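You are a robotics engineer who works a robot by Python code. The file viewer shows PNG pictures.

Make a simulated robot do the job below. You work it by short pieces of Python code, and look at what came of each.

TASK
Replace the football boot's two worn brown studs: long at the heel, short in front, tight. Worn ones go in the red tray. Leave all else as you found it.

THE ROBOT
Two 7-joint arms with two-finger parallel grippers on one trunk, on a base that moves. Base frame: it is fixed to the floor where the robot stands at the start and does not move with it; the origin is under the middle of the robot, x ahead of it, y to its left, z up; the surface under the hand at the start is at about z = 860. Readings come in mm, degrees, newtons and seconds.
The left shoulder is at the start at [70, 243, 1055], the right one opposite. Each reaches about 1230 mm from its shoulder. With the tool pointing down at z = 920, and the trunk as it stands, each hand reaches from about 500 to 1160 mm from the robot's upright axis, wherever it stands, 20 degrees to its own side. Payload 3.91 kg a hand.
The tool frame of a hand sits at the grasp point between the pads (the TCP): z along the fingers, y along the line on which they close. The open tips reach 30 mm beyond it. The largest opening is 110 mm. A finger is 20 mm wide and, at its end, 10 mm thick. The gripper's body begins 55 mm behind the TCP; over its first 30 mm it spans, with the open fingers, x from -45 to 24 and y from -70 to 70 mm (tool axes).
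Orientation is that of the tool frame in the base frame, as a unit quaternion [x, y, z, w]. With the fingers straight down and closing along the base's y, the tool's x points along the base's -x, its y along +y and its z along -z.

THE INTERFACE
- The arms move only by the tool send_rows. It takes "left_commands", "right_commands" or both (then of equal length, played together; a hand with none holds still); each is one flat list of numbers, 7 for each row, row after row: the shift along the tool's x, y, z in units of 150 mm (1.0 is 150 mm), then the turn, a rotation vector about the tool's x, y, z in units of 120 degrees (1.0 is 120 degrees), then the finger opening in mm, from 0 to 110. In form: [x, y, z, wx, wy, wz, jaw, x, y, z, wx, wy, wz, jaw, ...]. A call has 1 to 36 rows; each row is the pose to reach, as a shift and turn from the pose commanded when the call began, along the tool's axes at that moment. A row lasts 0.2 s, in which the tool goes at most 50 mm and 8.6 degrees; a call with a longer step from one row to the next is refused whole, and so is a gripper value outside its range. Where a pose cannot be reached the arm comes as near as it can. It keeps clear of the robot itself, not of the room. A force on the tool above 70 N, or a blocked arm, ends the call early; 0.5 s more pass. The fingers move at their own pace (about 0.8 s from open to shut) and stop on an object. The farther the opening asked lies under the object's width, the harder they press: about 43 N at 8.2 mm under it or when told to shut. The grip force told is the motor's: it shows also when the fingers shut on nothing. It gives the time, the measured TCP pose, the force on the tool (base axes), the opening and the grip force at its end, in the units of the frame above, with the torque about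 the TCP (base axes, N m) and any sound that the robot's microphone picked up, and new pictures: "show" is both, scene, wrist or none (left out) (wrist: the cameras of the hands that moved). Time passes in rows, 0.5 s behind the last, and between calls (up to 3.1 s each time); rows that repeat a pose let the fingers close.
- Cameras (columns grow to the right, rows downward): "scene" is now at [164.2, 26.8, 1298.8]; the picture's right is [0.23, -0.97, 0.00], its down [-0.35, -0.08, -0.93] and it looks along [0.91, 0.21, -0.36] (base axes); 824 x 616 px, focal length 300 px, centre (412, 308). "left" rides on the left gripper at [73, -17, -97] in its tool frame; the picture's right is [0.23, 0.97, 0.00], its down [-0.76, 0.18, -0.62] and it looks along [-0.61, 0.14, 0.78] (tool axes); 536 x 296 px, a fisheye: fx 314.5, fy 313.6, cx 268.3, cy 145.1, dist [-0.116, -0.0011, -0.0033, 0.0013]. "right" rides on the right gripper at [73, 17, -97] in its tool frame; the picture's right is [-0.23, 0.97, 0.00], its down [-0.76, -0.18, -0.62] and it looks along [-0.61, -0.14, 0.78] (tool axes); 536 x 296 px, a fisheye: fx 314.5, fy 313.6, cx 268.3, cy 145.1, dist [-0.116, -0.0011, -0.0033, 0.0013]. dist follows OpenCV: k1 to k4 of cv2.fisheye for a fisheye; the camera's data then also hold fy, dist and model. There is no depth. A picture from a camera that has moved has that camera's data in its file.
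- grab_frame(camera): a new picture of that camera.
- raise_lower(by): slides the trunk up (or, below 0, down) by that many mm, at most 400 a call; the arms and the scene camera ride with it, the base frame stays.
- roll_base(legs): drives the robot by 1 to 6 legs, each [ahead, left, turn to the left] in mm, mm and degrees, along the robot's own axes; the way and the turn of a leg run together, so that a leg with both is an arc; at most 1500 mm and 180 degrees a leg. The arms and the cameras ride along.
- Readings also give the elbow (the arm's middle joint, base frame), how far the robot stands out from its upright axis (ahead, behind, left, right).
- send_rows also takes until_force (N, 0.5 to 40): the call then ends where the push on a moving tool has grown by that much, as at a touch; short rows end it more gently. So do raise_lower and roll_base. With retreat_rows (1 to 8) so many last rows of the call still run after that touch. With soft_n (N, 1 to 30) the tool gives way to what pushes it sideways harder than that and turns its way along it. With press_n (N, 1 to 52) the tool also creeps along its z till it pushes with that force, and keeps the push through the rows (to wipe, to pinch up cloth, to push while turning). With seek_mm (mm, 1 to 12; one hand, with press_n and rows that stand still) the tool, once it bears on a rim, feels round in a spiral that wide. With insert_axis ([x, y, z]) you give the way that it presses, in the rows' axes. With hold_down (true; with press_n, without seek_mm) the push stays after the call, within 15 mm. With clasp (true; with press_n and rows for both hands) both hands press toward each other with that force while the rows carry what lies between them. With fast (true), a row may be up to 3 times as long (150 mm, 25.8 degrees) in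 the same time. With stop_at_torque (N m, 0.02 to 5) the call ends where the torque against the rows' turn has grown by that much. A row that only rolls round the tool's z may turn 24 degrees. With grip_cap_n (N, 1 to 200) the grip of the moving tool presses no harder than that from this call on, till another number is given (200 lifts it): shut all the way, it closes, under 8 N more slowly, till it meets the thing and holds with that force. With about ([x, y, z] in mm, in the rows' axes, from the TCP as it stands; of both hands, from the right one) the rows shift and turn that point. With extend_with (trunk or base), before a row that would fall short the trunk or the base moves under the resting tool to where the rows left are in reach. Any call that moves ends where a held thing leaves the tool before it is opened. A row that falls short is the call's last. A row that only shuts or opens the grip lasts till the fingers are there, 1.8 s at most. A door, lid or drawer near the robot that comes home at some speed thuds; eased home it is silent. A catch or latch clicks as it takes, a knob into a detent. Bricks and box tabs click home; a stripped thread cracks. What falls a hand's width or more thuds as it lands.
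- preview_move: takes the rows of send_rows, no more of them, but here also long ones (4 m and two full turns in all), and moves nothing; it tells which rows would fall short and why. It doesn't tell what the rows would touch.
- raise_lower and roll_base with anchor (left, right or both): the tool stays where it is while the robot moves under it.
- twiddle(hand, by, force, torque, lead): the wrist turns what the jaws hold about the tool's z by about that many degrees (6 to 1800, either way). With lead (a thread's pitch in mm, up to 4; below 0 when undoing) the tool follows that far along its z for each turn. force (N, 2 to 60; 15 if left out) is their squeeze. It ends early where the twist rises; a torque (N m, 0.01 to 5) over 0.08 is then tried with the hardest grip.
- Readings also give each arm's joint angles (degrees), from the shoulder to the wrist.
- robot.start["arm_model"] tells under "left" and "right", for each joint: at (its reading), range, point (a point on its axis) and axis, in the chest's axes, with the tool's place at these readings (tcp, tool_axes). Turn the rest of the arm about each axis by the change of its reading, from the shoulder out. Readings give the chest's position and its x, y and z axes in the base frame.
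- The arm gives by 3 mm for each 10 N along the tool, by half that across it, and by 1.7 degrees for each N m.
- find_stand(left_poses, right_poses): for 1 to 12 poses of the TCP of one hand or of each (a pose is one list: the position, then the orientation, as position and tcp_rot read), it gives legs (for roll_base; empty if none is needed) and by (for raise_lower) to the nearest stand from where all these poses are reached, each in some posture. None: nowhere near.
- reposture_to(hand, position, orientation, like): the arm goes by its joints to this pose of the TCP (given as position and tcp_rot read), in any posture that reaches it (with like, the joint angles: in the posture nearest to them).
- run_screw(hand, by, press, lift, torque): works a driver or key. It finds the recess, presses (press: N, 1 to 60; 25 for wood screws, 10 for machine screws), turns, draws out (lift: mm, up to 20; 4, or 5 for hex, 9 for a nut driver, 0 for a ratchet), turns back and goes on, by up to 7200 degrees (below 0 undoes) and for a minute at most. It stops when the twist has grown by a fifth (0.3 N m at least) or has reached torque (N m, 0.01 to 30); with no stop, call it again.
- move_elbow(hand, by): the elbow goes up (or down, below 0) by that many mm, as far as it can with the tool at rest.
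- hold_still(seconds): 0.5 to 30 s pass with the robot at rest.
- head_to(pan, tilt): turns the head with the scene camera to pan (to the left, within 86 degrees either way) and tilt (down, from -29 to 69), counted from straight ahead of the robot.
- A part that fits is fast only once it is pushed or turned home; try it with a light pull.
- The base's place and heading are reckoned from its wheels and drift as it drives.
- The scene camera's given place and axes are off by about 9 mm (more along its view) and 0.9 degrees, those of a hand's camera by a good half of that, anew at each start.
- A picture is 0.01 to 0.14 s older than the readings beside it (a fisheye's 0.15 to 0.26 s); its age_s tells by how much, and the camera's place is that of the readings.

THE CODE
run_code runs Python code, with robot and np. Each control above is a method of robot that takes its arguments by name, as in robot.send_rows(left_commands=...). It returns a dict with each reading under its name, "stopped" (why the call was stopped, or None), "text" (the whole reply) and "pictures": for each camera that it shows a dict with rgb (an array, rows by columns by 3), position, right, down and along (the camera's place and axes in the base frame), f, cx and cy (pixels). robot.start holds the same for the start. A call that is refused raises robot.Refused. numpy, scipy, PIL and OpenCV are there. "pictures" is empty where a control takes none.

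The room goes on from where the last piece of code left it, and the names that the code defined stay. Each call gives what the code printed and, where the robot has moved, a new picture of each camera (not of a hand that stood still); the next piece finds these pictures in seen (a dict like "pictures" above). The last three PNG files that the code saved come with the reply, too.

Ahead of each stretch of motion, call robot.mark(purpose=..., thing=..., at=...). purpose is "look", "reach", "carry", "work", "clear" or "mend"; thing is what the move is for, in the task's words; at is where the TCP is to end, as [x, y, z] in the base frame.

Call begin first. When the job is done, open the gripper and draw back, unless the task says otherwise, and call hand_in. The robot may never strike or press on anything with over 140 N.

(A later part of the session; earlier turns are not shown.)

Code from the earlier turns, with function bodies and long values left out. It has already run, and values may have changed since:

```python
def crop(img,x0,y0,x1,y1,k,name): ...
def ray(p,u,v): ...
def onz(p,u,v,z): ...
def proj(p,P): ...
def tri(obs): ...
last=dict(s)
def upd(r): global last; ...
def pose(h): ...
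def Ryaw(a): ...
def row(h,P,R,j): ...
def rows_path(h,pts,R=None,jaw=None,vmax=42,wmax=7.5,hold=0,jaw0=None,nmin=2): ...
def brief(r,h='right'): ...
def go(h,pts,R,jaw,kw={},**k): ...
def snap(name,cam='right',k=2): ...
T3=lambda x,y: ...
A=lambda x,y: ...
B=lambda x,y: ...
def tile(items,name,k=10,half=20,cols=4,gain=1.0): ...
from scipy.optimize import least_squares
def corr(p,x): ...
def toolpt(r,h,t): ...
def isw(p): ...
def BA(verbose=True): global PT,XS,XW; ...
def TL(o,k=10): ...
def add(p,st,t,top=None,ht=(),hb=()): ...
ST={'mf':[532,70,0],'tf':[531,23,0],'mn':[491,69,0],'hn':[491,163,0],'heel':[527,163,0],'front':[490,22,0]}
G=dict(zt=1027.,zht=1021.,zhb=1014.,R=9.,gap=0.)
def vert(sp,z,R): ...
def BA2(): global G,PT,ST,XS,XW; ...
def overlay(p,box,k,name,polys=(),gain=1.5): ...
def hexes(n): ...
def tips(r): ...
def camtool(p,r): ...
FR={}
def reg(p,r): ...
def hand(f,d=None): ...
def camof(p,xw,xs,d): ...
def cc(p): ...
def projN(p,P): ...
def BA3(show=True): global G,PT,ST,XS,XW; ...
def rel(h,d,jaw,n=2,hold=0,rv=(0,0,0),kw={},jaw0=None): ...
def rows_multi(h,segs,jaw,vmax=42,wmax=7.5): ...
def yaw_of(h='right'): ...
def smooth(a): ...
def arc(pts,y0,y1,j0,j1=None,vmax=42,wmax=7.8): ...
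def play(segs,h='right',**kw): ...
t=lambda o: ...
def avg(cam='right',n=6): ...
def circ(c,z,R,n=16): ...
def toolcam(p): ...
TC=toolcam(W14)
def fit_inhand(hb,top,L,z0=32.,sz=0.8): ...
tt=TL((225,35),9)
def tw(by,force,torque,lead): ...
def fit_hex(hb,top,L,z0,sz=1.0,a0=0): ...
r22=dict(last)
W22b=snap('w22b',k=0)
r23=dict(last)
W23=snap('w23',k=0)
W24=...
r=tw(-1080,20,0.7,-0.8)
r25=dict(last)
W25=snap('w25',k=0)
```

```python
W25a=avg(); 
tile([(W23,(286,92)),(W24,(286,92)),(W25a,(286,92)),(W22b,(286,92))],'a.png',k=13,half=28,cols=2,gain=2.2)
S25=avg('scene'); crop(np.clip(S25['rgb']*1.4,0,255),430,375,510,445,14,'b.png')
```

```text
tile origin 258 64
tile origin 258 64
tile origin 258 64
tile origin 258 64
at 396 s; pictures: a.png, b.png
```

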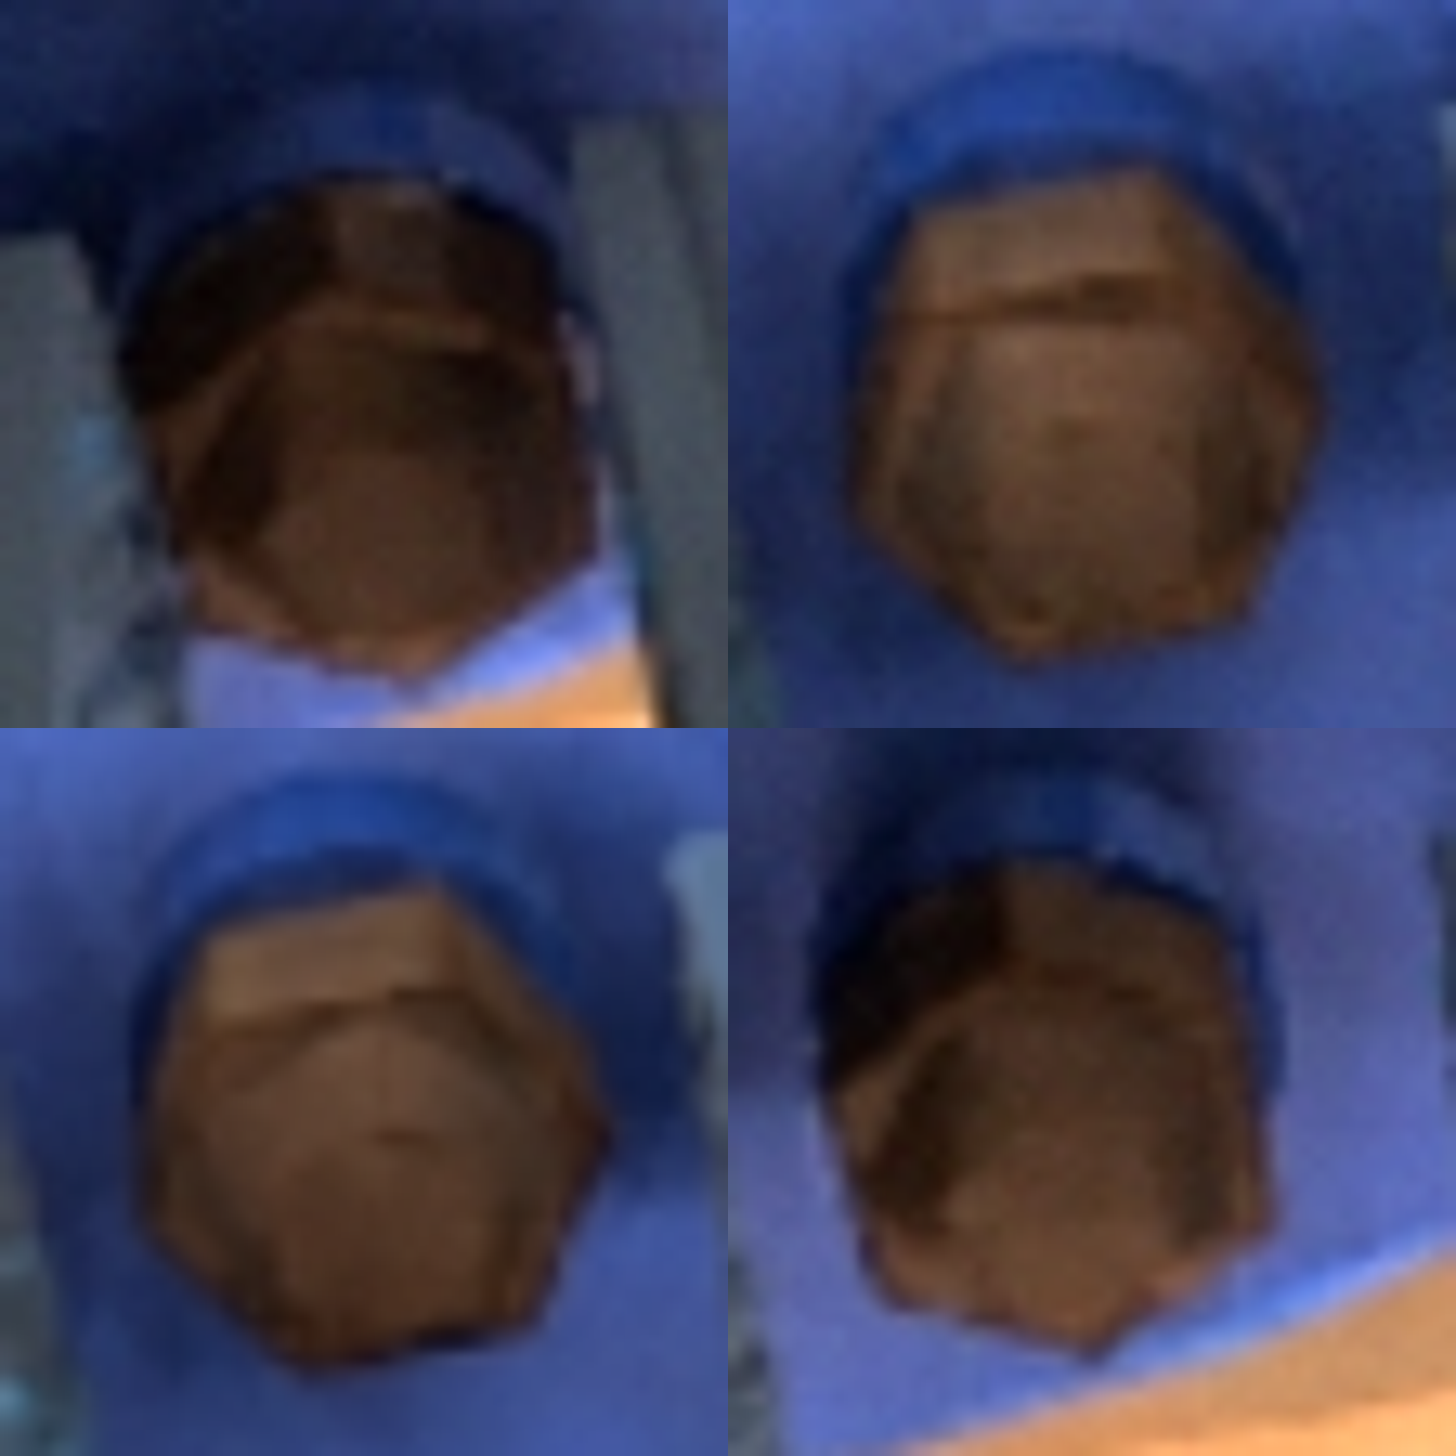

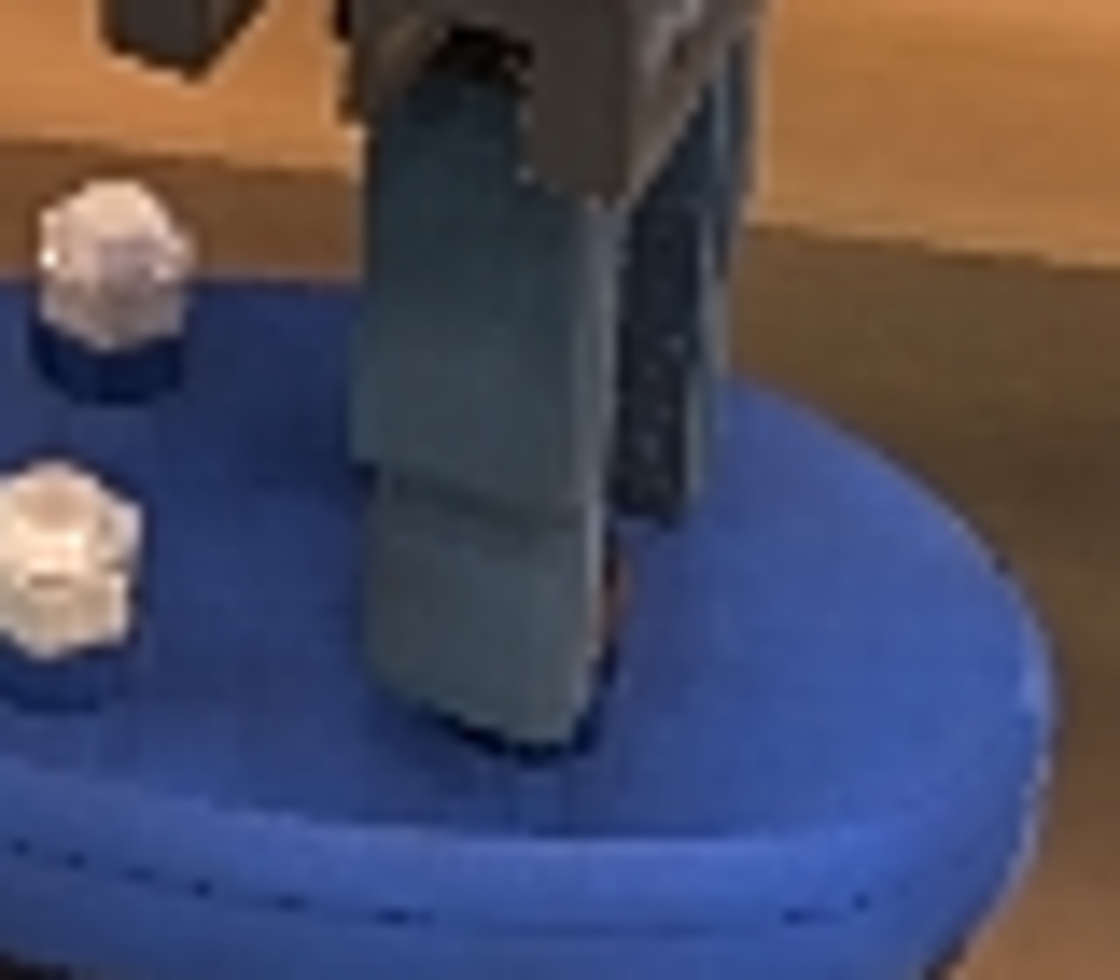

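```python
def fit_hex2(hb,ht,z0,sz=1.0,a0=0,h=7.3):
    def res(x):
        c=x[:3]; a=np.radians(x[3]+60*np.arange(6)); V=c+np.c_[9.05*np.cos(a),9.05*np.sin(a),np.zeros(6)]
        out=[[(x[2]-z0)/sz,(x[4]-h)/0.7]]
        for Q,dz in ((hb,0),(ht,-x[4])):
            E=projN(TC,V+[0,0,dz])
            for q in Q: e=E-q; out.append(e[np.argmin((e**2).sum(1))]/0.5)
        return np.concatenate(out)
    o=least_squares(res,[0,0,z0,a0,h]); print('hex (tool frame)',o.x.round(2).tolist(),'cost',round(o.cost,2)); return o.x
u=TL((258,64),13)
for z0,sz in [(37,1),(37,10)]:
    fit_hex2([u(205,208),u(438,155)],[u(612,405),u(540,600),u(310,655),u(138,490),u(208,310)],z0,sz,28)
fit_hex2([u(188,212),u(430,165)],[u(598,405),u(522,612),u(292,668),u(118,510),u(175,320)],34,10,28)
fit_hex2([u(330,182),u(125,320)],[u(595,555),u(410,688),u(190,628)],32,10,0)
fit_hex2([u(275,128),u(490,190),u(88,290)],[u(550,510),u(368,635),u(150,580)],33,10,0)
```

```text
hex (tool frame) [-2.08, -0.14, 36.83, 28.58, 7.74] cost 4.66
hex (tool frame) [-1.83, -0.11, 36.32, 28.59, 7.66] cost 4.6
hex (tool frame) [-0.48, -0.66, 33.3, 28.18, 7.47] cost 6.29
hex (tool frame) [-1.21, -0.39, 32.63, 1.88, 7.38] cost 3.63
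hex (tool frame) [-0.35, -1.86, 35.77, -0.1, 7.88] cost 6.53
at 396 s; pictures: none, as the robot has not moved
```

```python
robot.mark(purpose='mend',thing='worn brown front stud: deeper grip on its flats',at=[490,23,1050])
sh=[-1.6/150,0,4.2/150]
cmd=sh+[0,0,6/120,28]
n=11
for i in range(1,n+1): cmd+=sh+[0,0,(6+262.6*i/n)/120,28]
r=upd(robot.send_rows(right_commands=cmd)); brief(r)
r26=dict(last); W26=snap('w26',k=0); reg(W26,r26); print(FR[id(W26)]['P'])
S26=snap('s26','scene',0); reg(S26,r26)
overlay(W26,(225,35,345,145),9,'a.png',[],gain=2.0)
overlay(S26,(438,385,498,445),16,'b.png',[])
```

```text
t 399.3 stop: None P [ 490.8   23.4 1049.7] rpy [  0.4  -0.4 164.3] F [0.8, -0.4, 0.3] T [0.01, 0.04, -0.02] open 27.7 grip 0.0 q [112.2, 29.7, -88.8, 128.5, -67.3, 87.7, 114.2]
[ 490.6   24.5 1049.9]
at 399 s; pictures: scene, right, a.png, b.png
```

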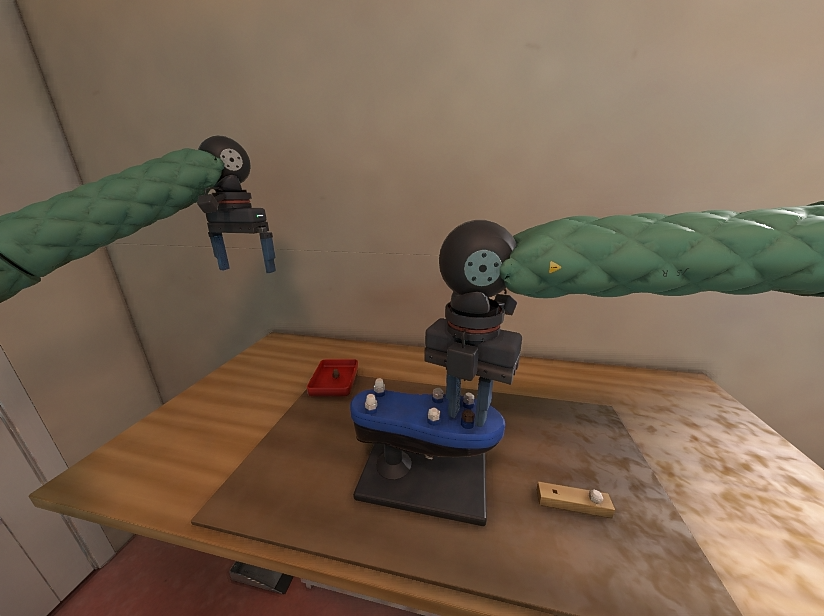

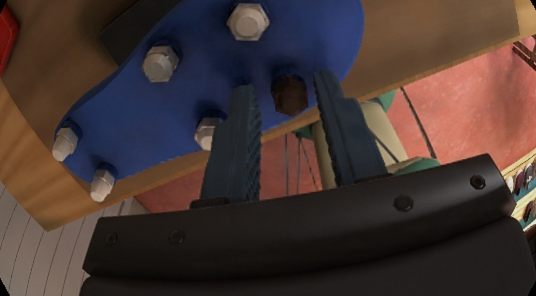

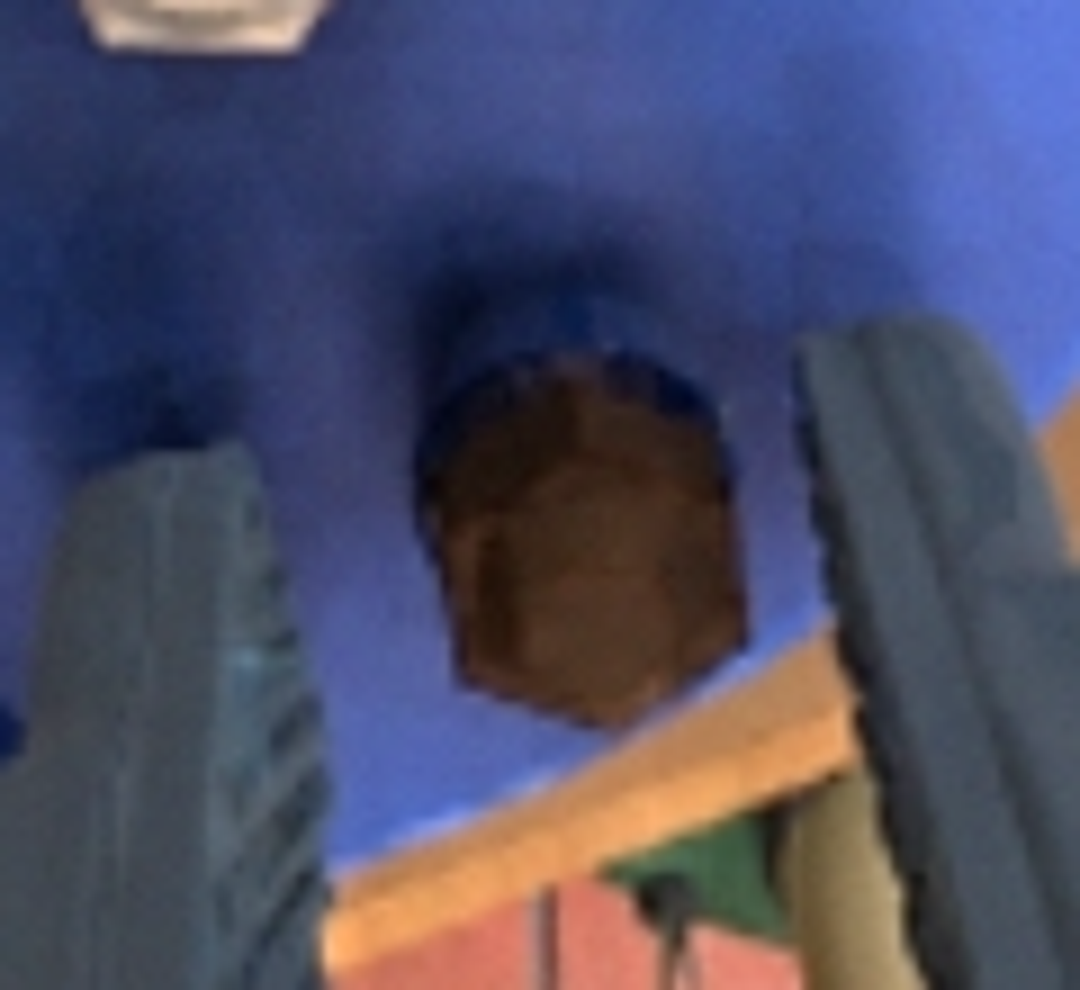

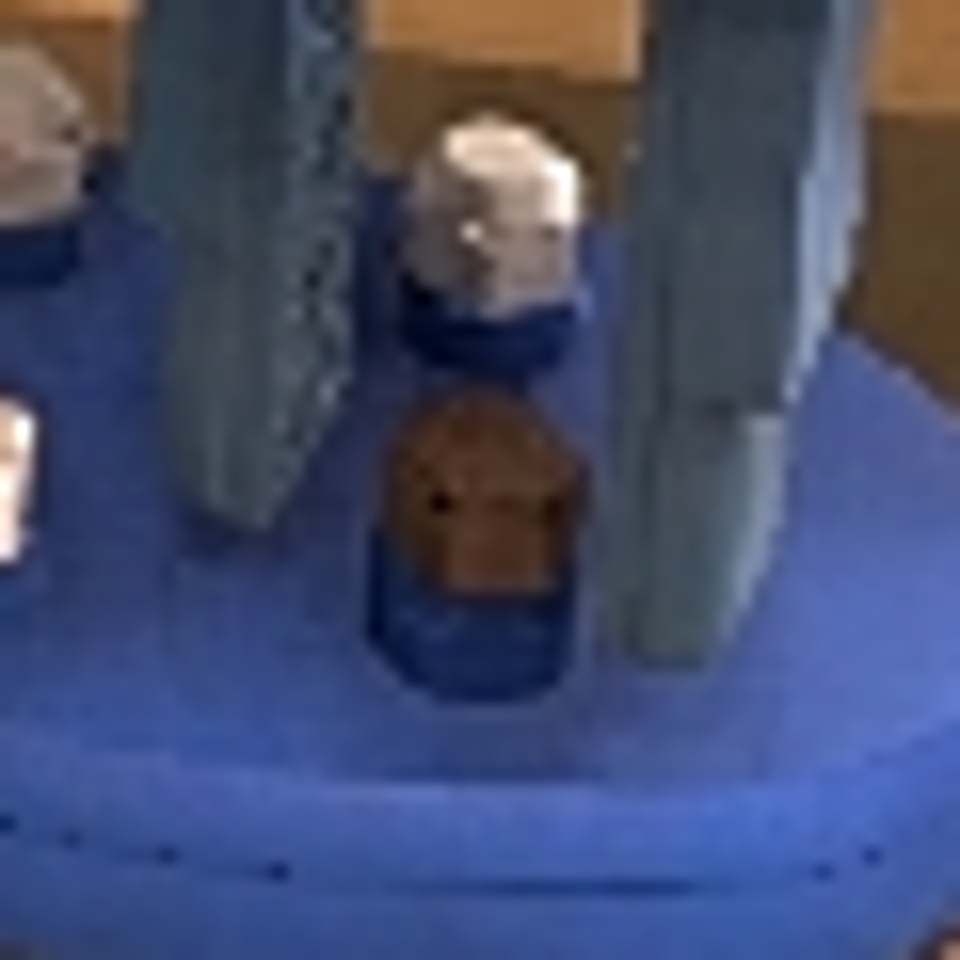

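```python
x=fit_hex2([tt(568,372),tt(430,470)],[tt(748,645),tt(605,730),tt(457,685)],31.8,1,0)
P,R=pose('right')
d=R.apply([x[0]*0.5,x[1],0]); print(d)
r=rel('right',d,8,n=2,hold=3,jaw0=27,rv=(-0.3,0.3,-x[3])); print(r.get('right_mean force'))
r27=dict(last); W27=snap('w27',k=0); reg(W27,r27); print(FR[id(W27)]['P'])
overlay(W27,(225,35,345,145),9,'a.png',[],gain=2.0)
r=rel('right',(0,0,3),8,n=2,hold=1); print(r.get('right_mean force'))
r28=dict(last); W28=snap('w28',k=0); reg(W28,r28); print(FR[id(W28)]['P'])
overlay(W28,(225,35,345,145),9,'b.png',[],gain=2.0)
```

```text
hex (tool frame) [-0.65, 1.73, 31.77, 4.78, 7.44] cost 2.5
[-0.8 -1.6  0. ]
t 400.4 stop: None P [ 490.3   22.2 1049.3] rpy [  0.5  -0.4 159.6] F [2.1, 1.5, -0.6] T [0.04, -0.06, 0.0] open 16.6 grip 34.5 q [112.7, 29.8, -89.3, 128.6, -67.0, 87.4, 118.7]
[1.35, 0.97, 0.21]
[ 490.3   23.  1049.2]
t 401.1 stop: None P [ 488.    22.1 1052.8] rpy [  0.6  -0.3 159.6] F [0.4, -0.2, -0.2] T [-0.01, 0.01, -0.02] open 16.6 grip 34.3 q [112.8, 29.9, -89.1, 128.6, -66.6, 87.6, 118.7]
None
[ 488.6   22.3 1052.2]
at 401 s; pictures: scene, right, a.png, b.png
```

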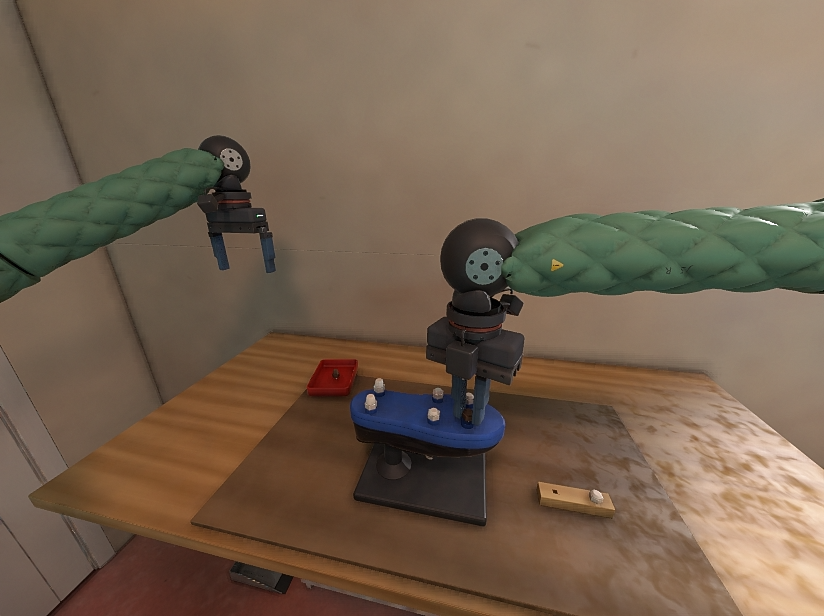

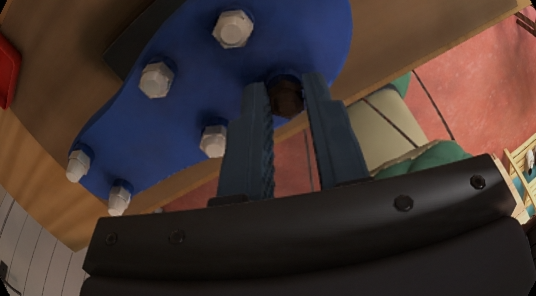

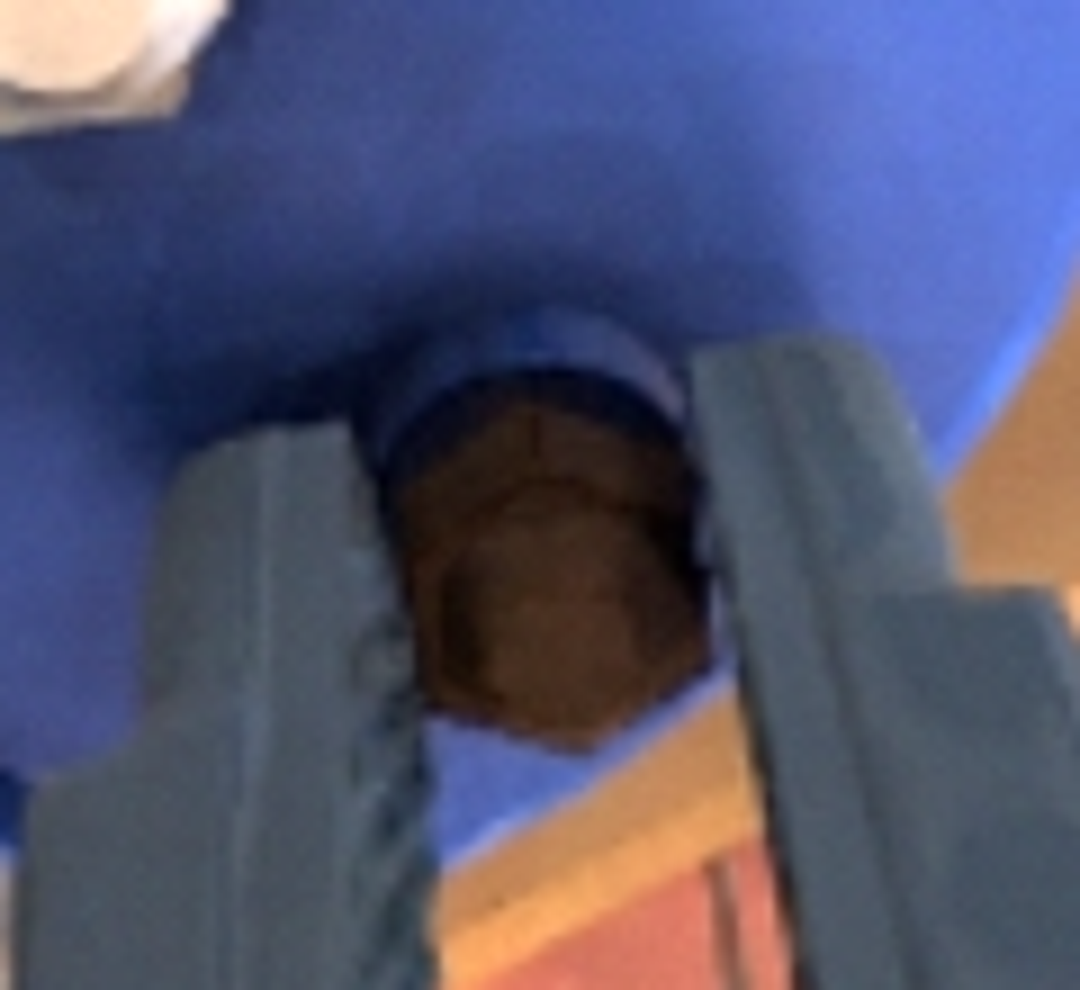

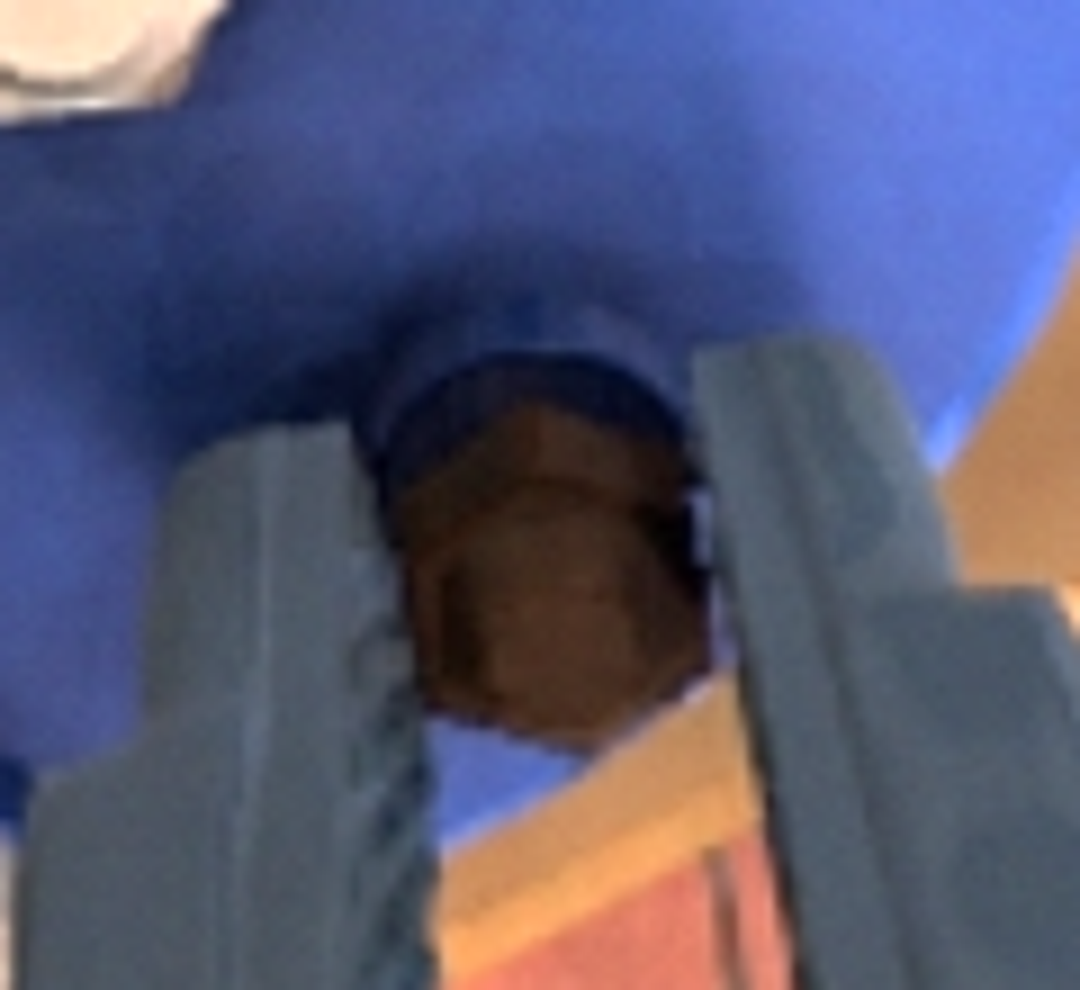

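```python
P,R=pose('right'); y=yaw_of()-360
segs=[(P+[0,0,dz],R,8) for dz in (5,13,24)]+arc([P+[0,0,24],P+[22,12,42],(620,170,1085),(690,325,1020),(702,350,960),(702,350,928)],y,-165,8,vmax=44)
print(len(segs),robot.preview_move(right_commands=rows_multi('right',segs,None))['text'])
robot.mark(purpose='carry',thing='worn brown front stud to the red tray',at=[702,350,912])
r=play(segs)
r29=dict(last); W29=snap('w29',k=2)
S29=snap('s29','scene',0); crop(S29['rgb'],290,330,510,440,6,'b.png')
```

```text
18 every row is in reach
t 405.3 stop: None P [703.5 349.7 925.7] rpy [   0.2   -0.3 -165.2] F [0.2, -0.3, -0.3] T [0.01, -0.02, -0.01] open 16.6 grip 34.1 q [99.2, -6.2, -94.9, 77.6, -80.2, 86.3, 68.3]
elbow [596.1, -146.2, 1152.6] []
at 405 s; pictures: scene, right, w29.png, b.png
```

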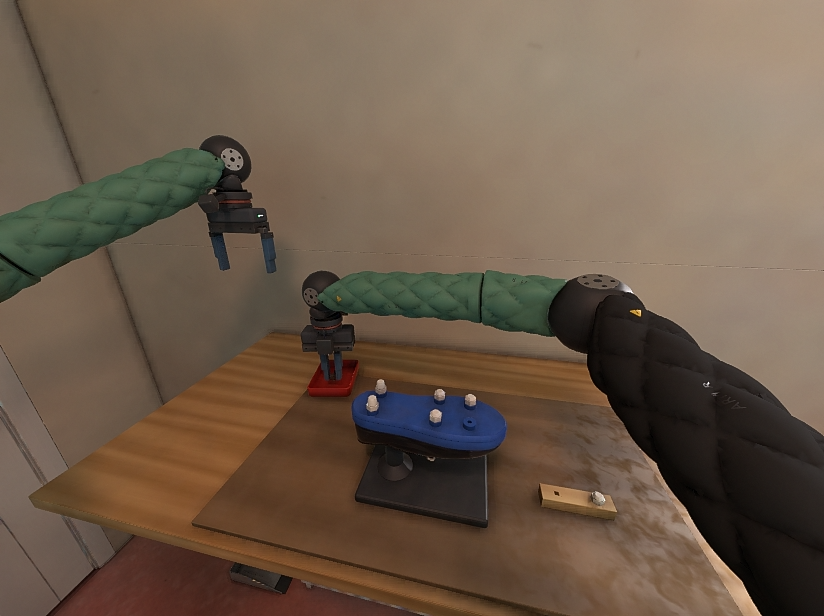

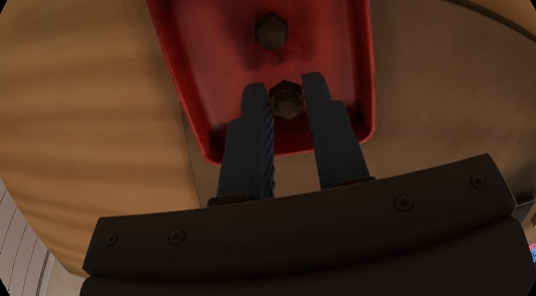

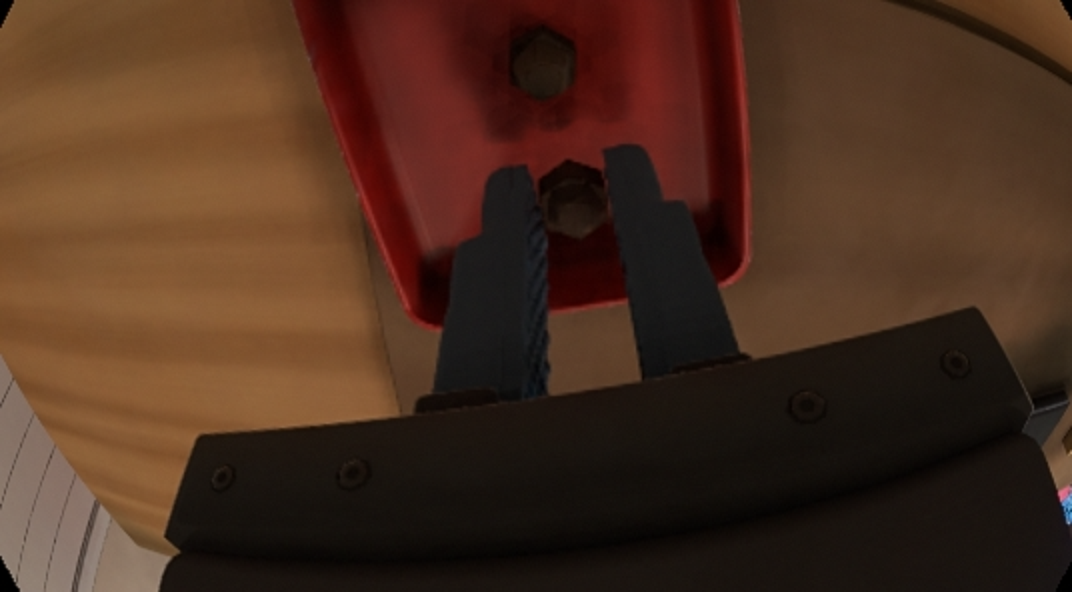

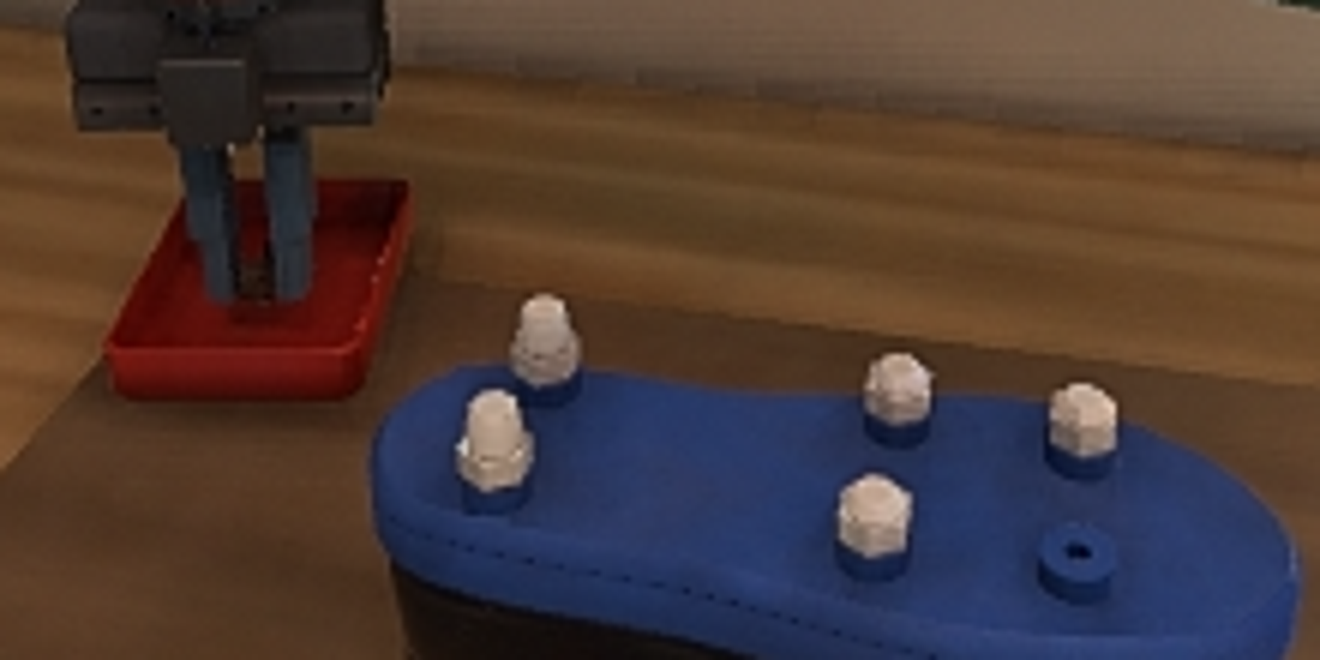

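```python
P,R=pose('right')
r=play([(P+[0,0,-z],R,8) for z in (4,8,11,13.5,15.5,17)],until_force=3)
P,R=pose('right')
robot.mark(purpose='clear',thing='worn brown front stud in the red tray',at=[703,350,945])
play([(P,R,28),(P,R,30),(P+[0,0,10],R,30),(P+[0,0,32],R,30)])
snap('w30',k=2)
P,R=pose('right'); y=yaw_of()
segs=arc([P,(703,335,1000),(675,70,1040),(560,-160,1020),(515,-171,985),(515,-171,955)],y,2,30,28)
print(len(segs),robot.preview_move(right_commands=rows_multi('right',segs,None))['text'])
robot.mark(purpose='reach',thing='short new stud',at=[515,-171,917])
r=play(segs+segs[-1:])
r31=dict(last); W31=snap('w31',k=0); reg(W31,r31); print(FR[id(W31)]['P'])
S31=snap('s31','scene',0); reg(S31,r31); crop(S31['rgb'],540,440,640,530,10,'b.png')
overlay(W31,(245,35,325,115),12,'a.png',[(vert(ST['short'],G['rzht'],G['R']),'yellow'),(vert(ST['short'],G['rzhb'],G['R']),'red')],gain=1.2)
```

```text
t 407.0 stop: None P [702.9 350.2 909.3] rpy [   0.2   -0.3 -165.2] F [-0.2, 1.0, 1.6] T [-0.05, 0.02, -0.03] open 16.6 grip 34.4 q [98.3, -6.4, -95.6, 77.6, -80.9, 85.4, 68.4]
elbow [598.2, -147.7, 1142.7] []
t 408.9 stop: None P [703.8 350.6 939.6] rpy [   0.4    0.1 -165.1] F [-0.8, -0.1, 0.4] T [0.0, -0.01, 0.0] open 30.3 grip 0.1 q [100.0, -6.2, -94.2, 77.5, -79.7, 87.0, 68.2]
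elbow [593.9, -146.1, 1159.2] []
28 every row is in reach
t 414.9 stop: None P [ 515.3 -171.7  957.5] rpy [-0.1  0.2  1.9] F [-0.3, 0.4, 0.5] T [0.03, -0.02, 0.01] open 28.4 grip 0.1 q [91.4, 54.2, -79.0, 137.0, -80.7, 97.6, -98.5]
elbow [414.7, -657.3, 1078.0] []
[ 515.7 -172.1  958.1]
at 415 s; pictures: scene, right, w30.png, b.png, a.png
```

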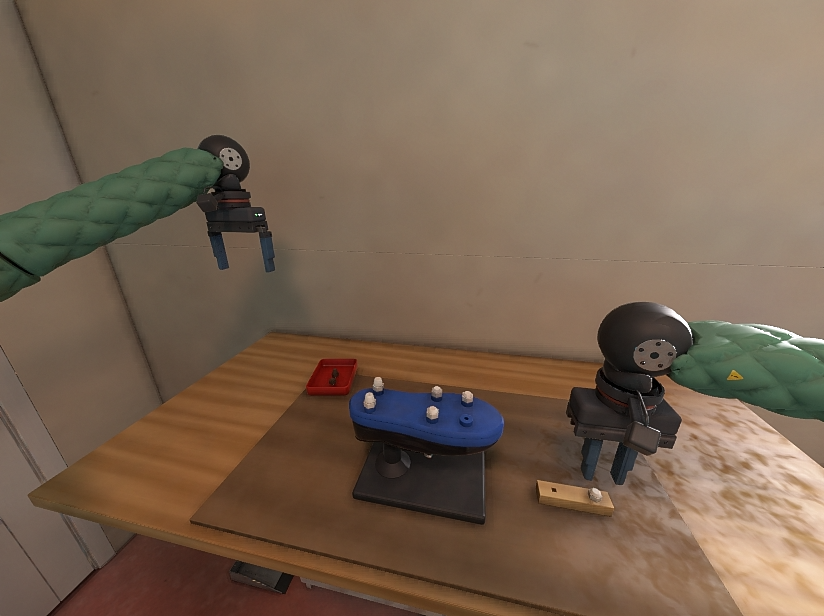

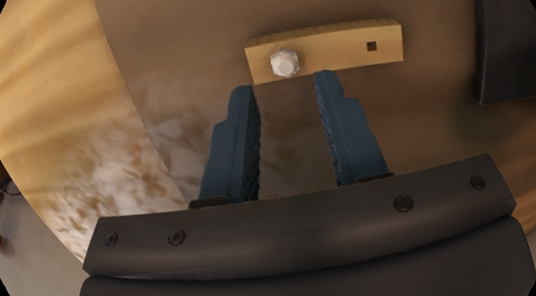

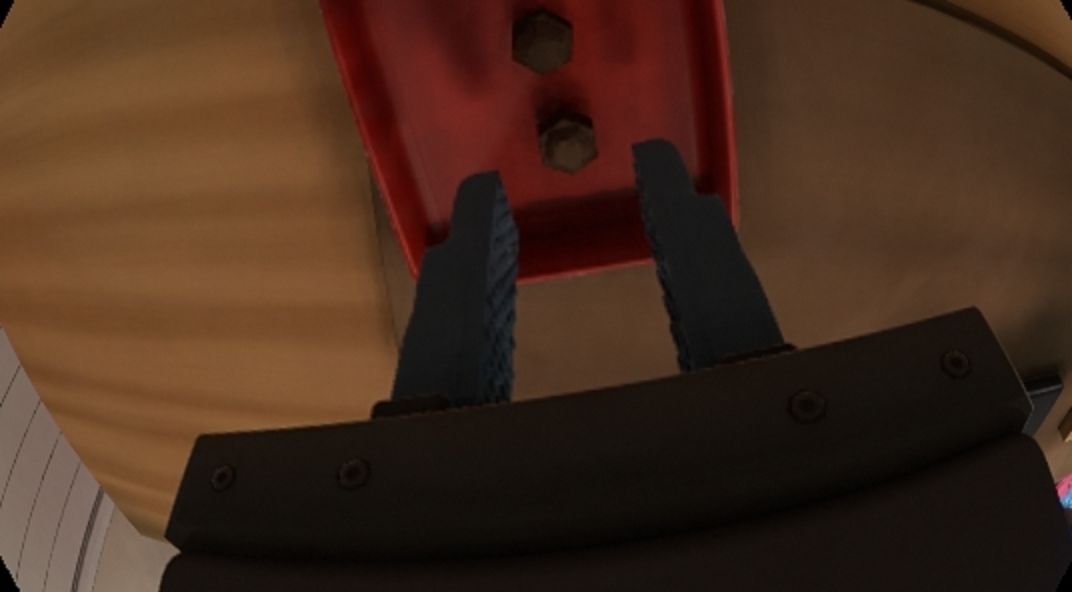

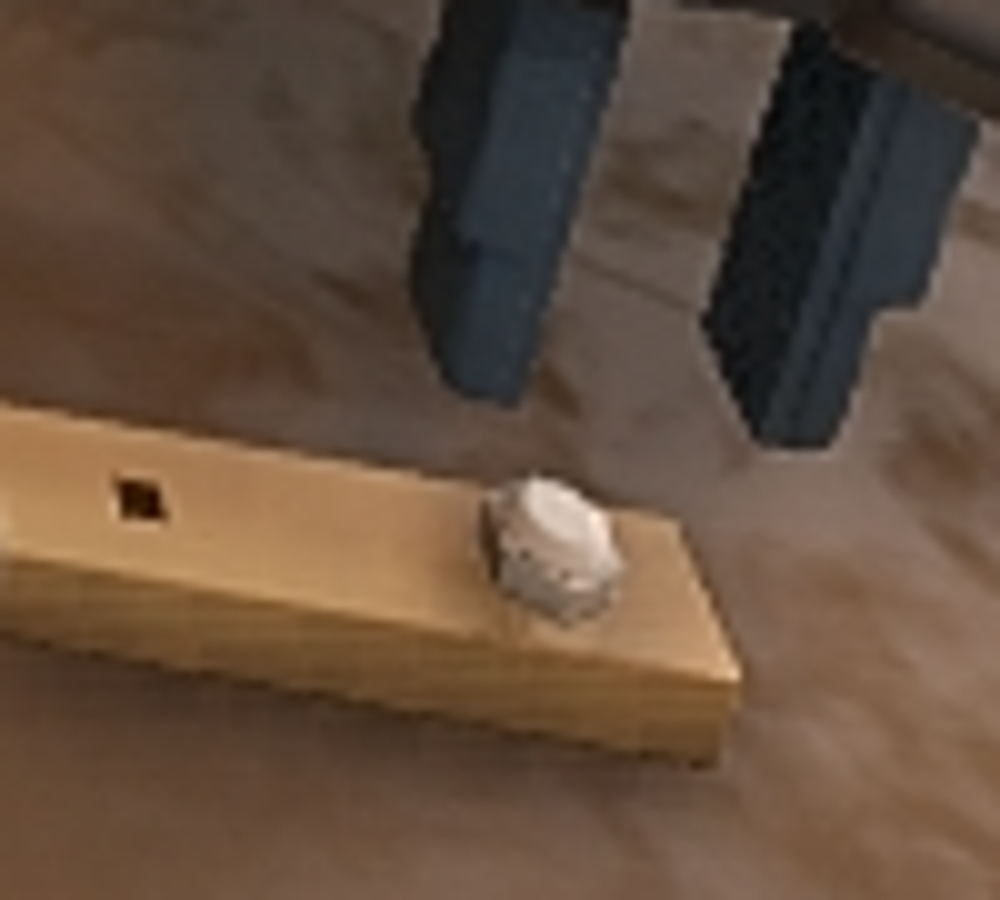

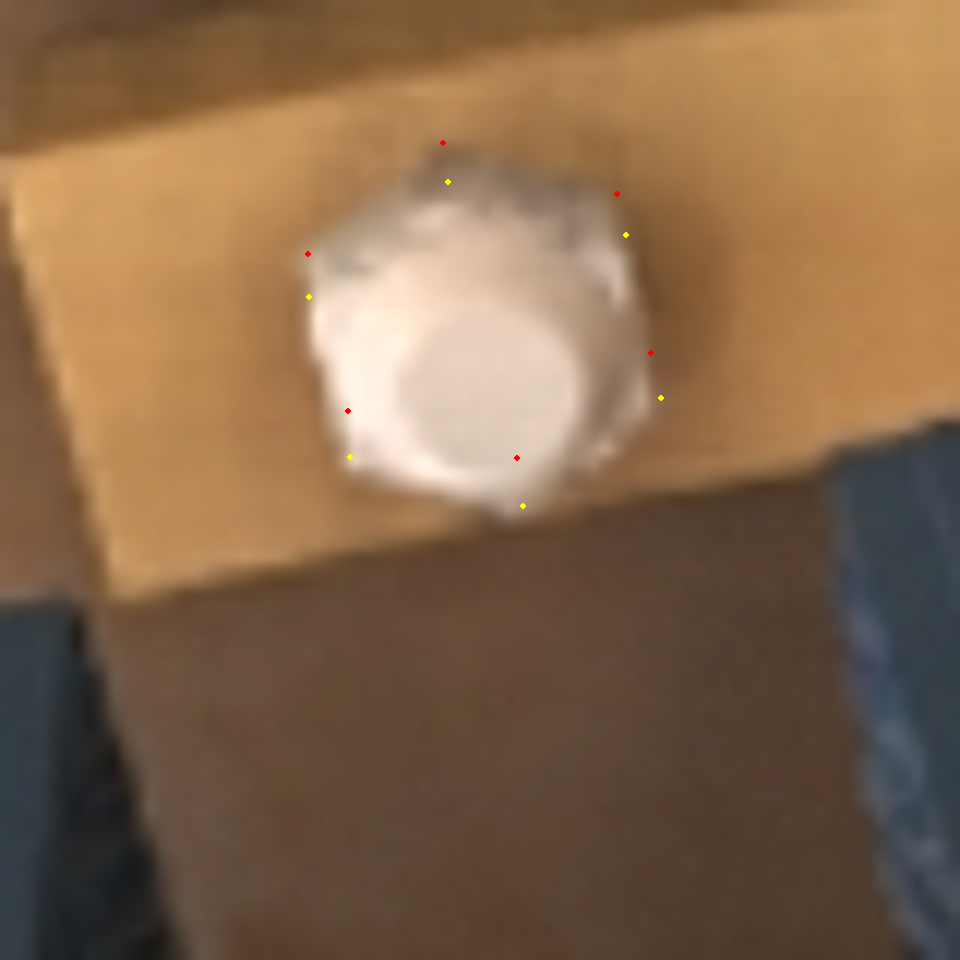

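```python
P,R=pose('right')
d=np.array([-0.5,1.2,0])
segs=[(P+d*a+[0,0,-z],R,27) for a,z in [(0.5,7),(1,16),(1,25),(1,32),(1,37),(1,40)]]
r=play(segs,until_force=5)
r32=dict(last); W32=snap('w32',k=0); reg(W32,r32); print(FR[id(W32)]['P'])
S32=snap('s32','scene',0); reg(S32,r32); crop(S32['rgb'],565,465,630,530,14,'b.png')
overlay(W32,(225,35,345,145),9,'a.png',[],gain=1.3)
```

```text
t 417.1 stop: None P [ 514.3 -170.4  917.8] rpy [-0.2  0.3  1.9] F [1.2, -0.2, 1.2] T [0.03, 0.01, -0.01] open 26.3 grip 0.1 q [87.9, 54.4, -80.9, 137.8, -85.4, 96.0, -98.4]
elbow [415.3, -660.2, 1056.4] []
[ 514.8 -170.4  917.5]
at 417 s; pictures: scene, right, b.png, a.png
```

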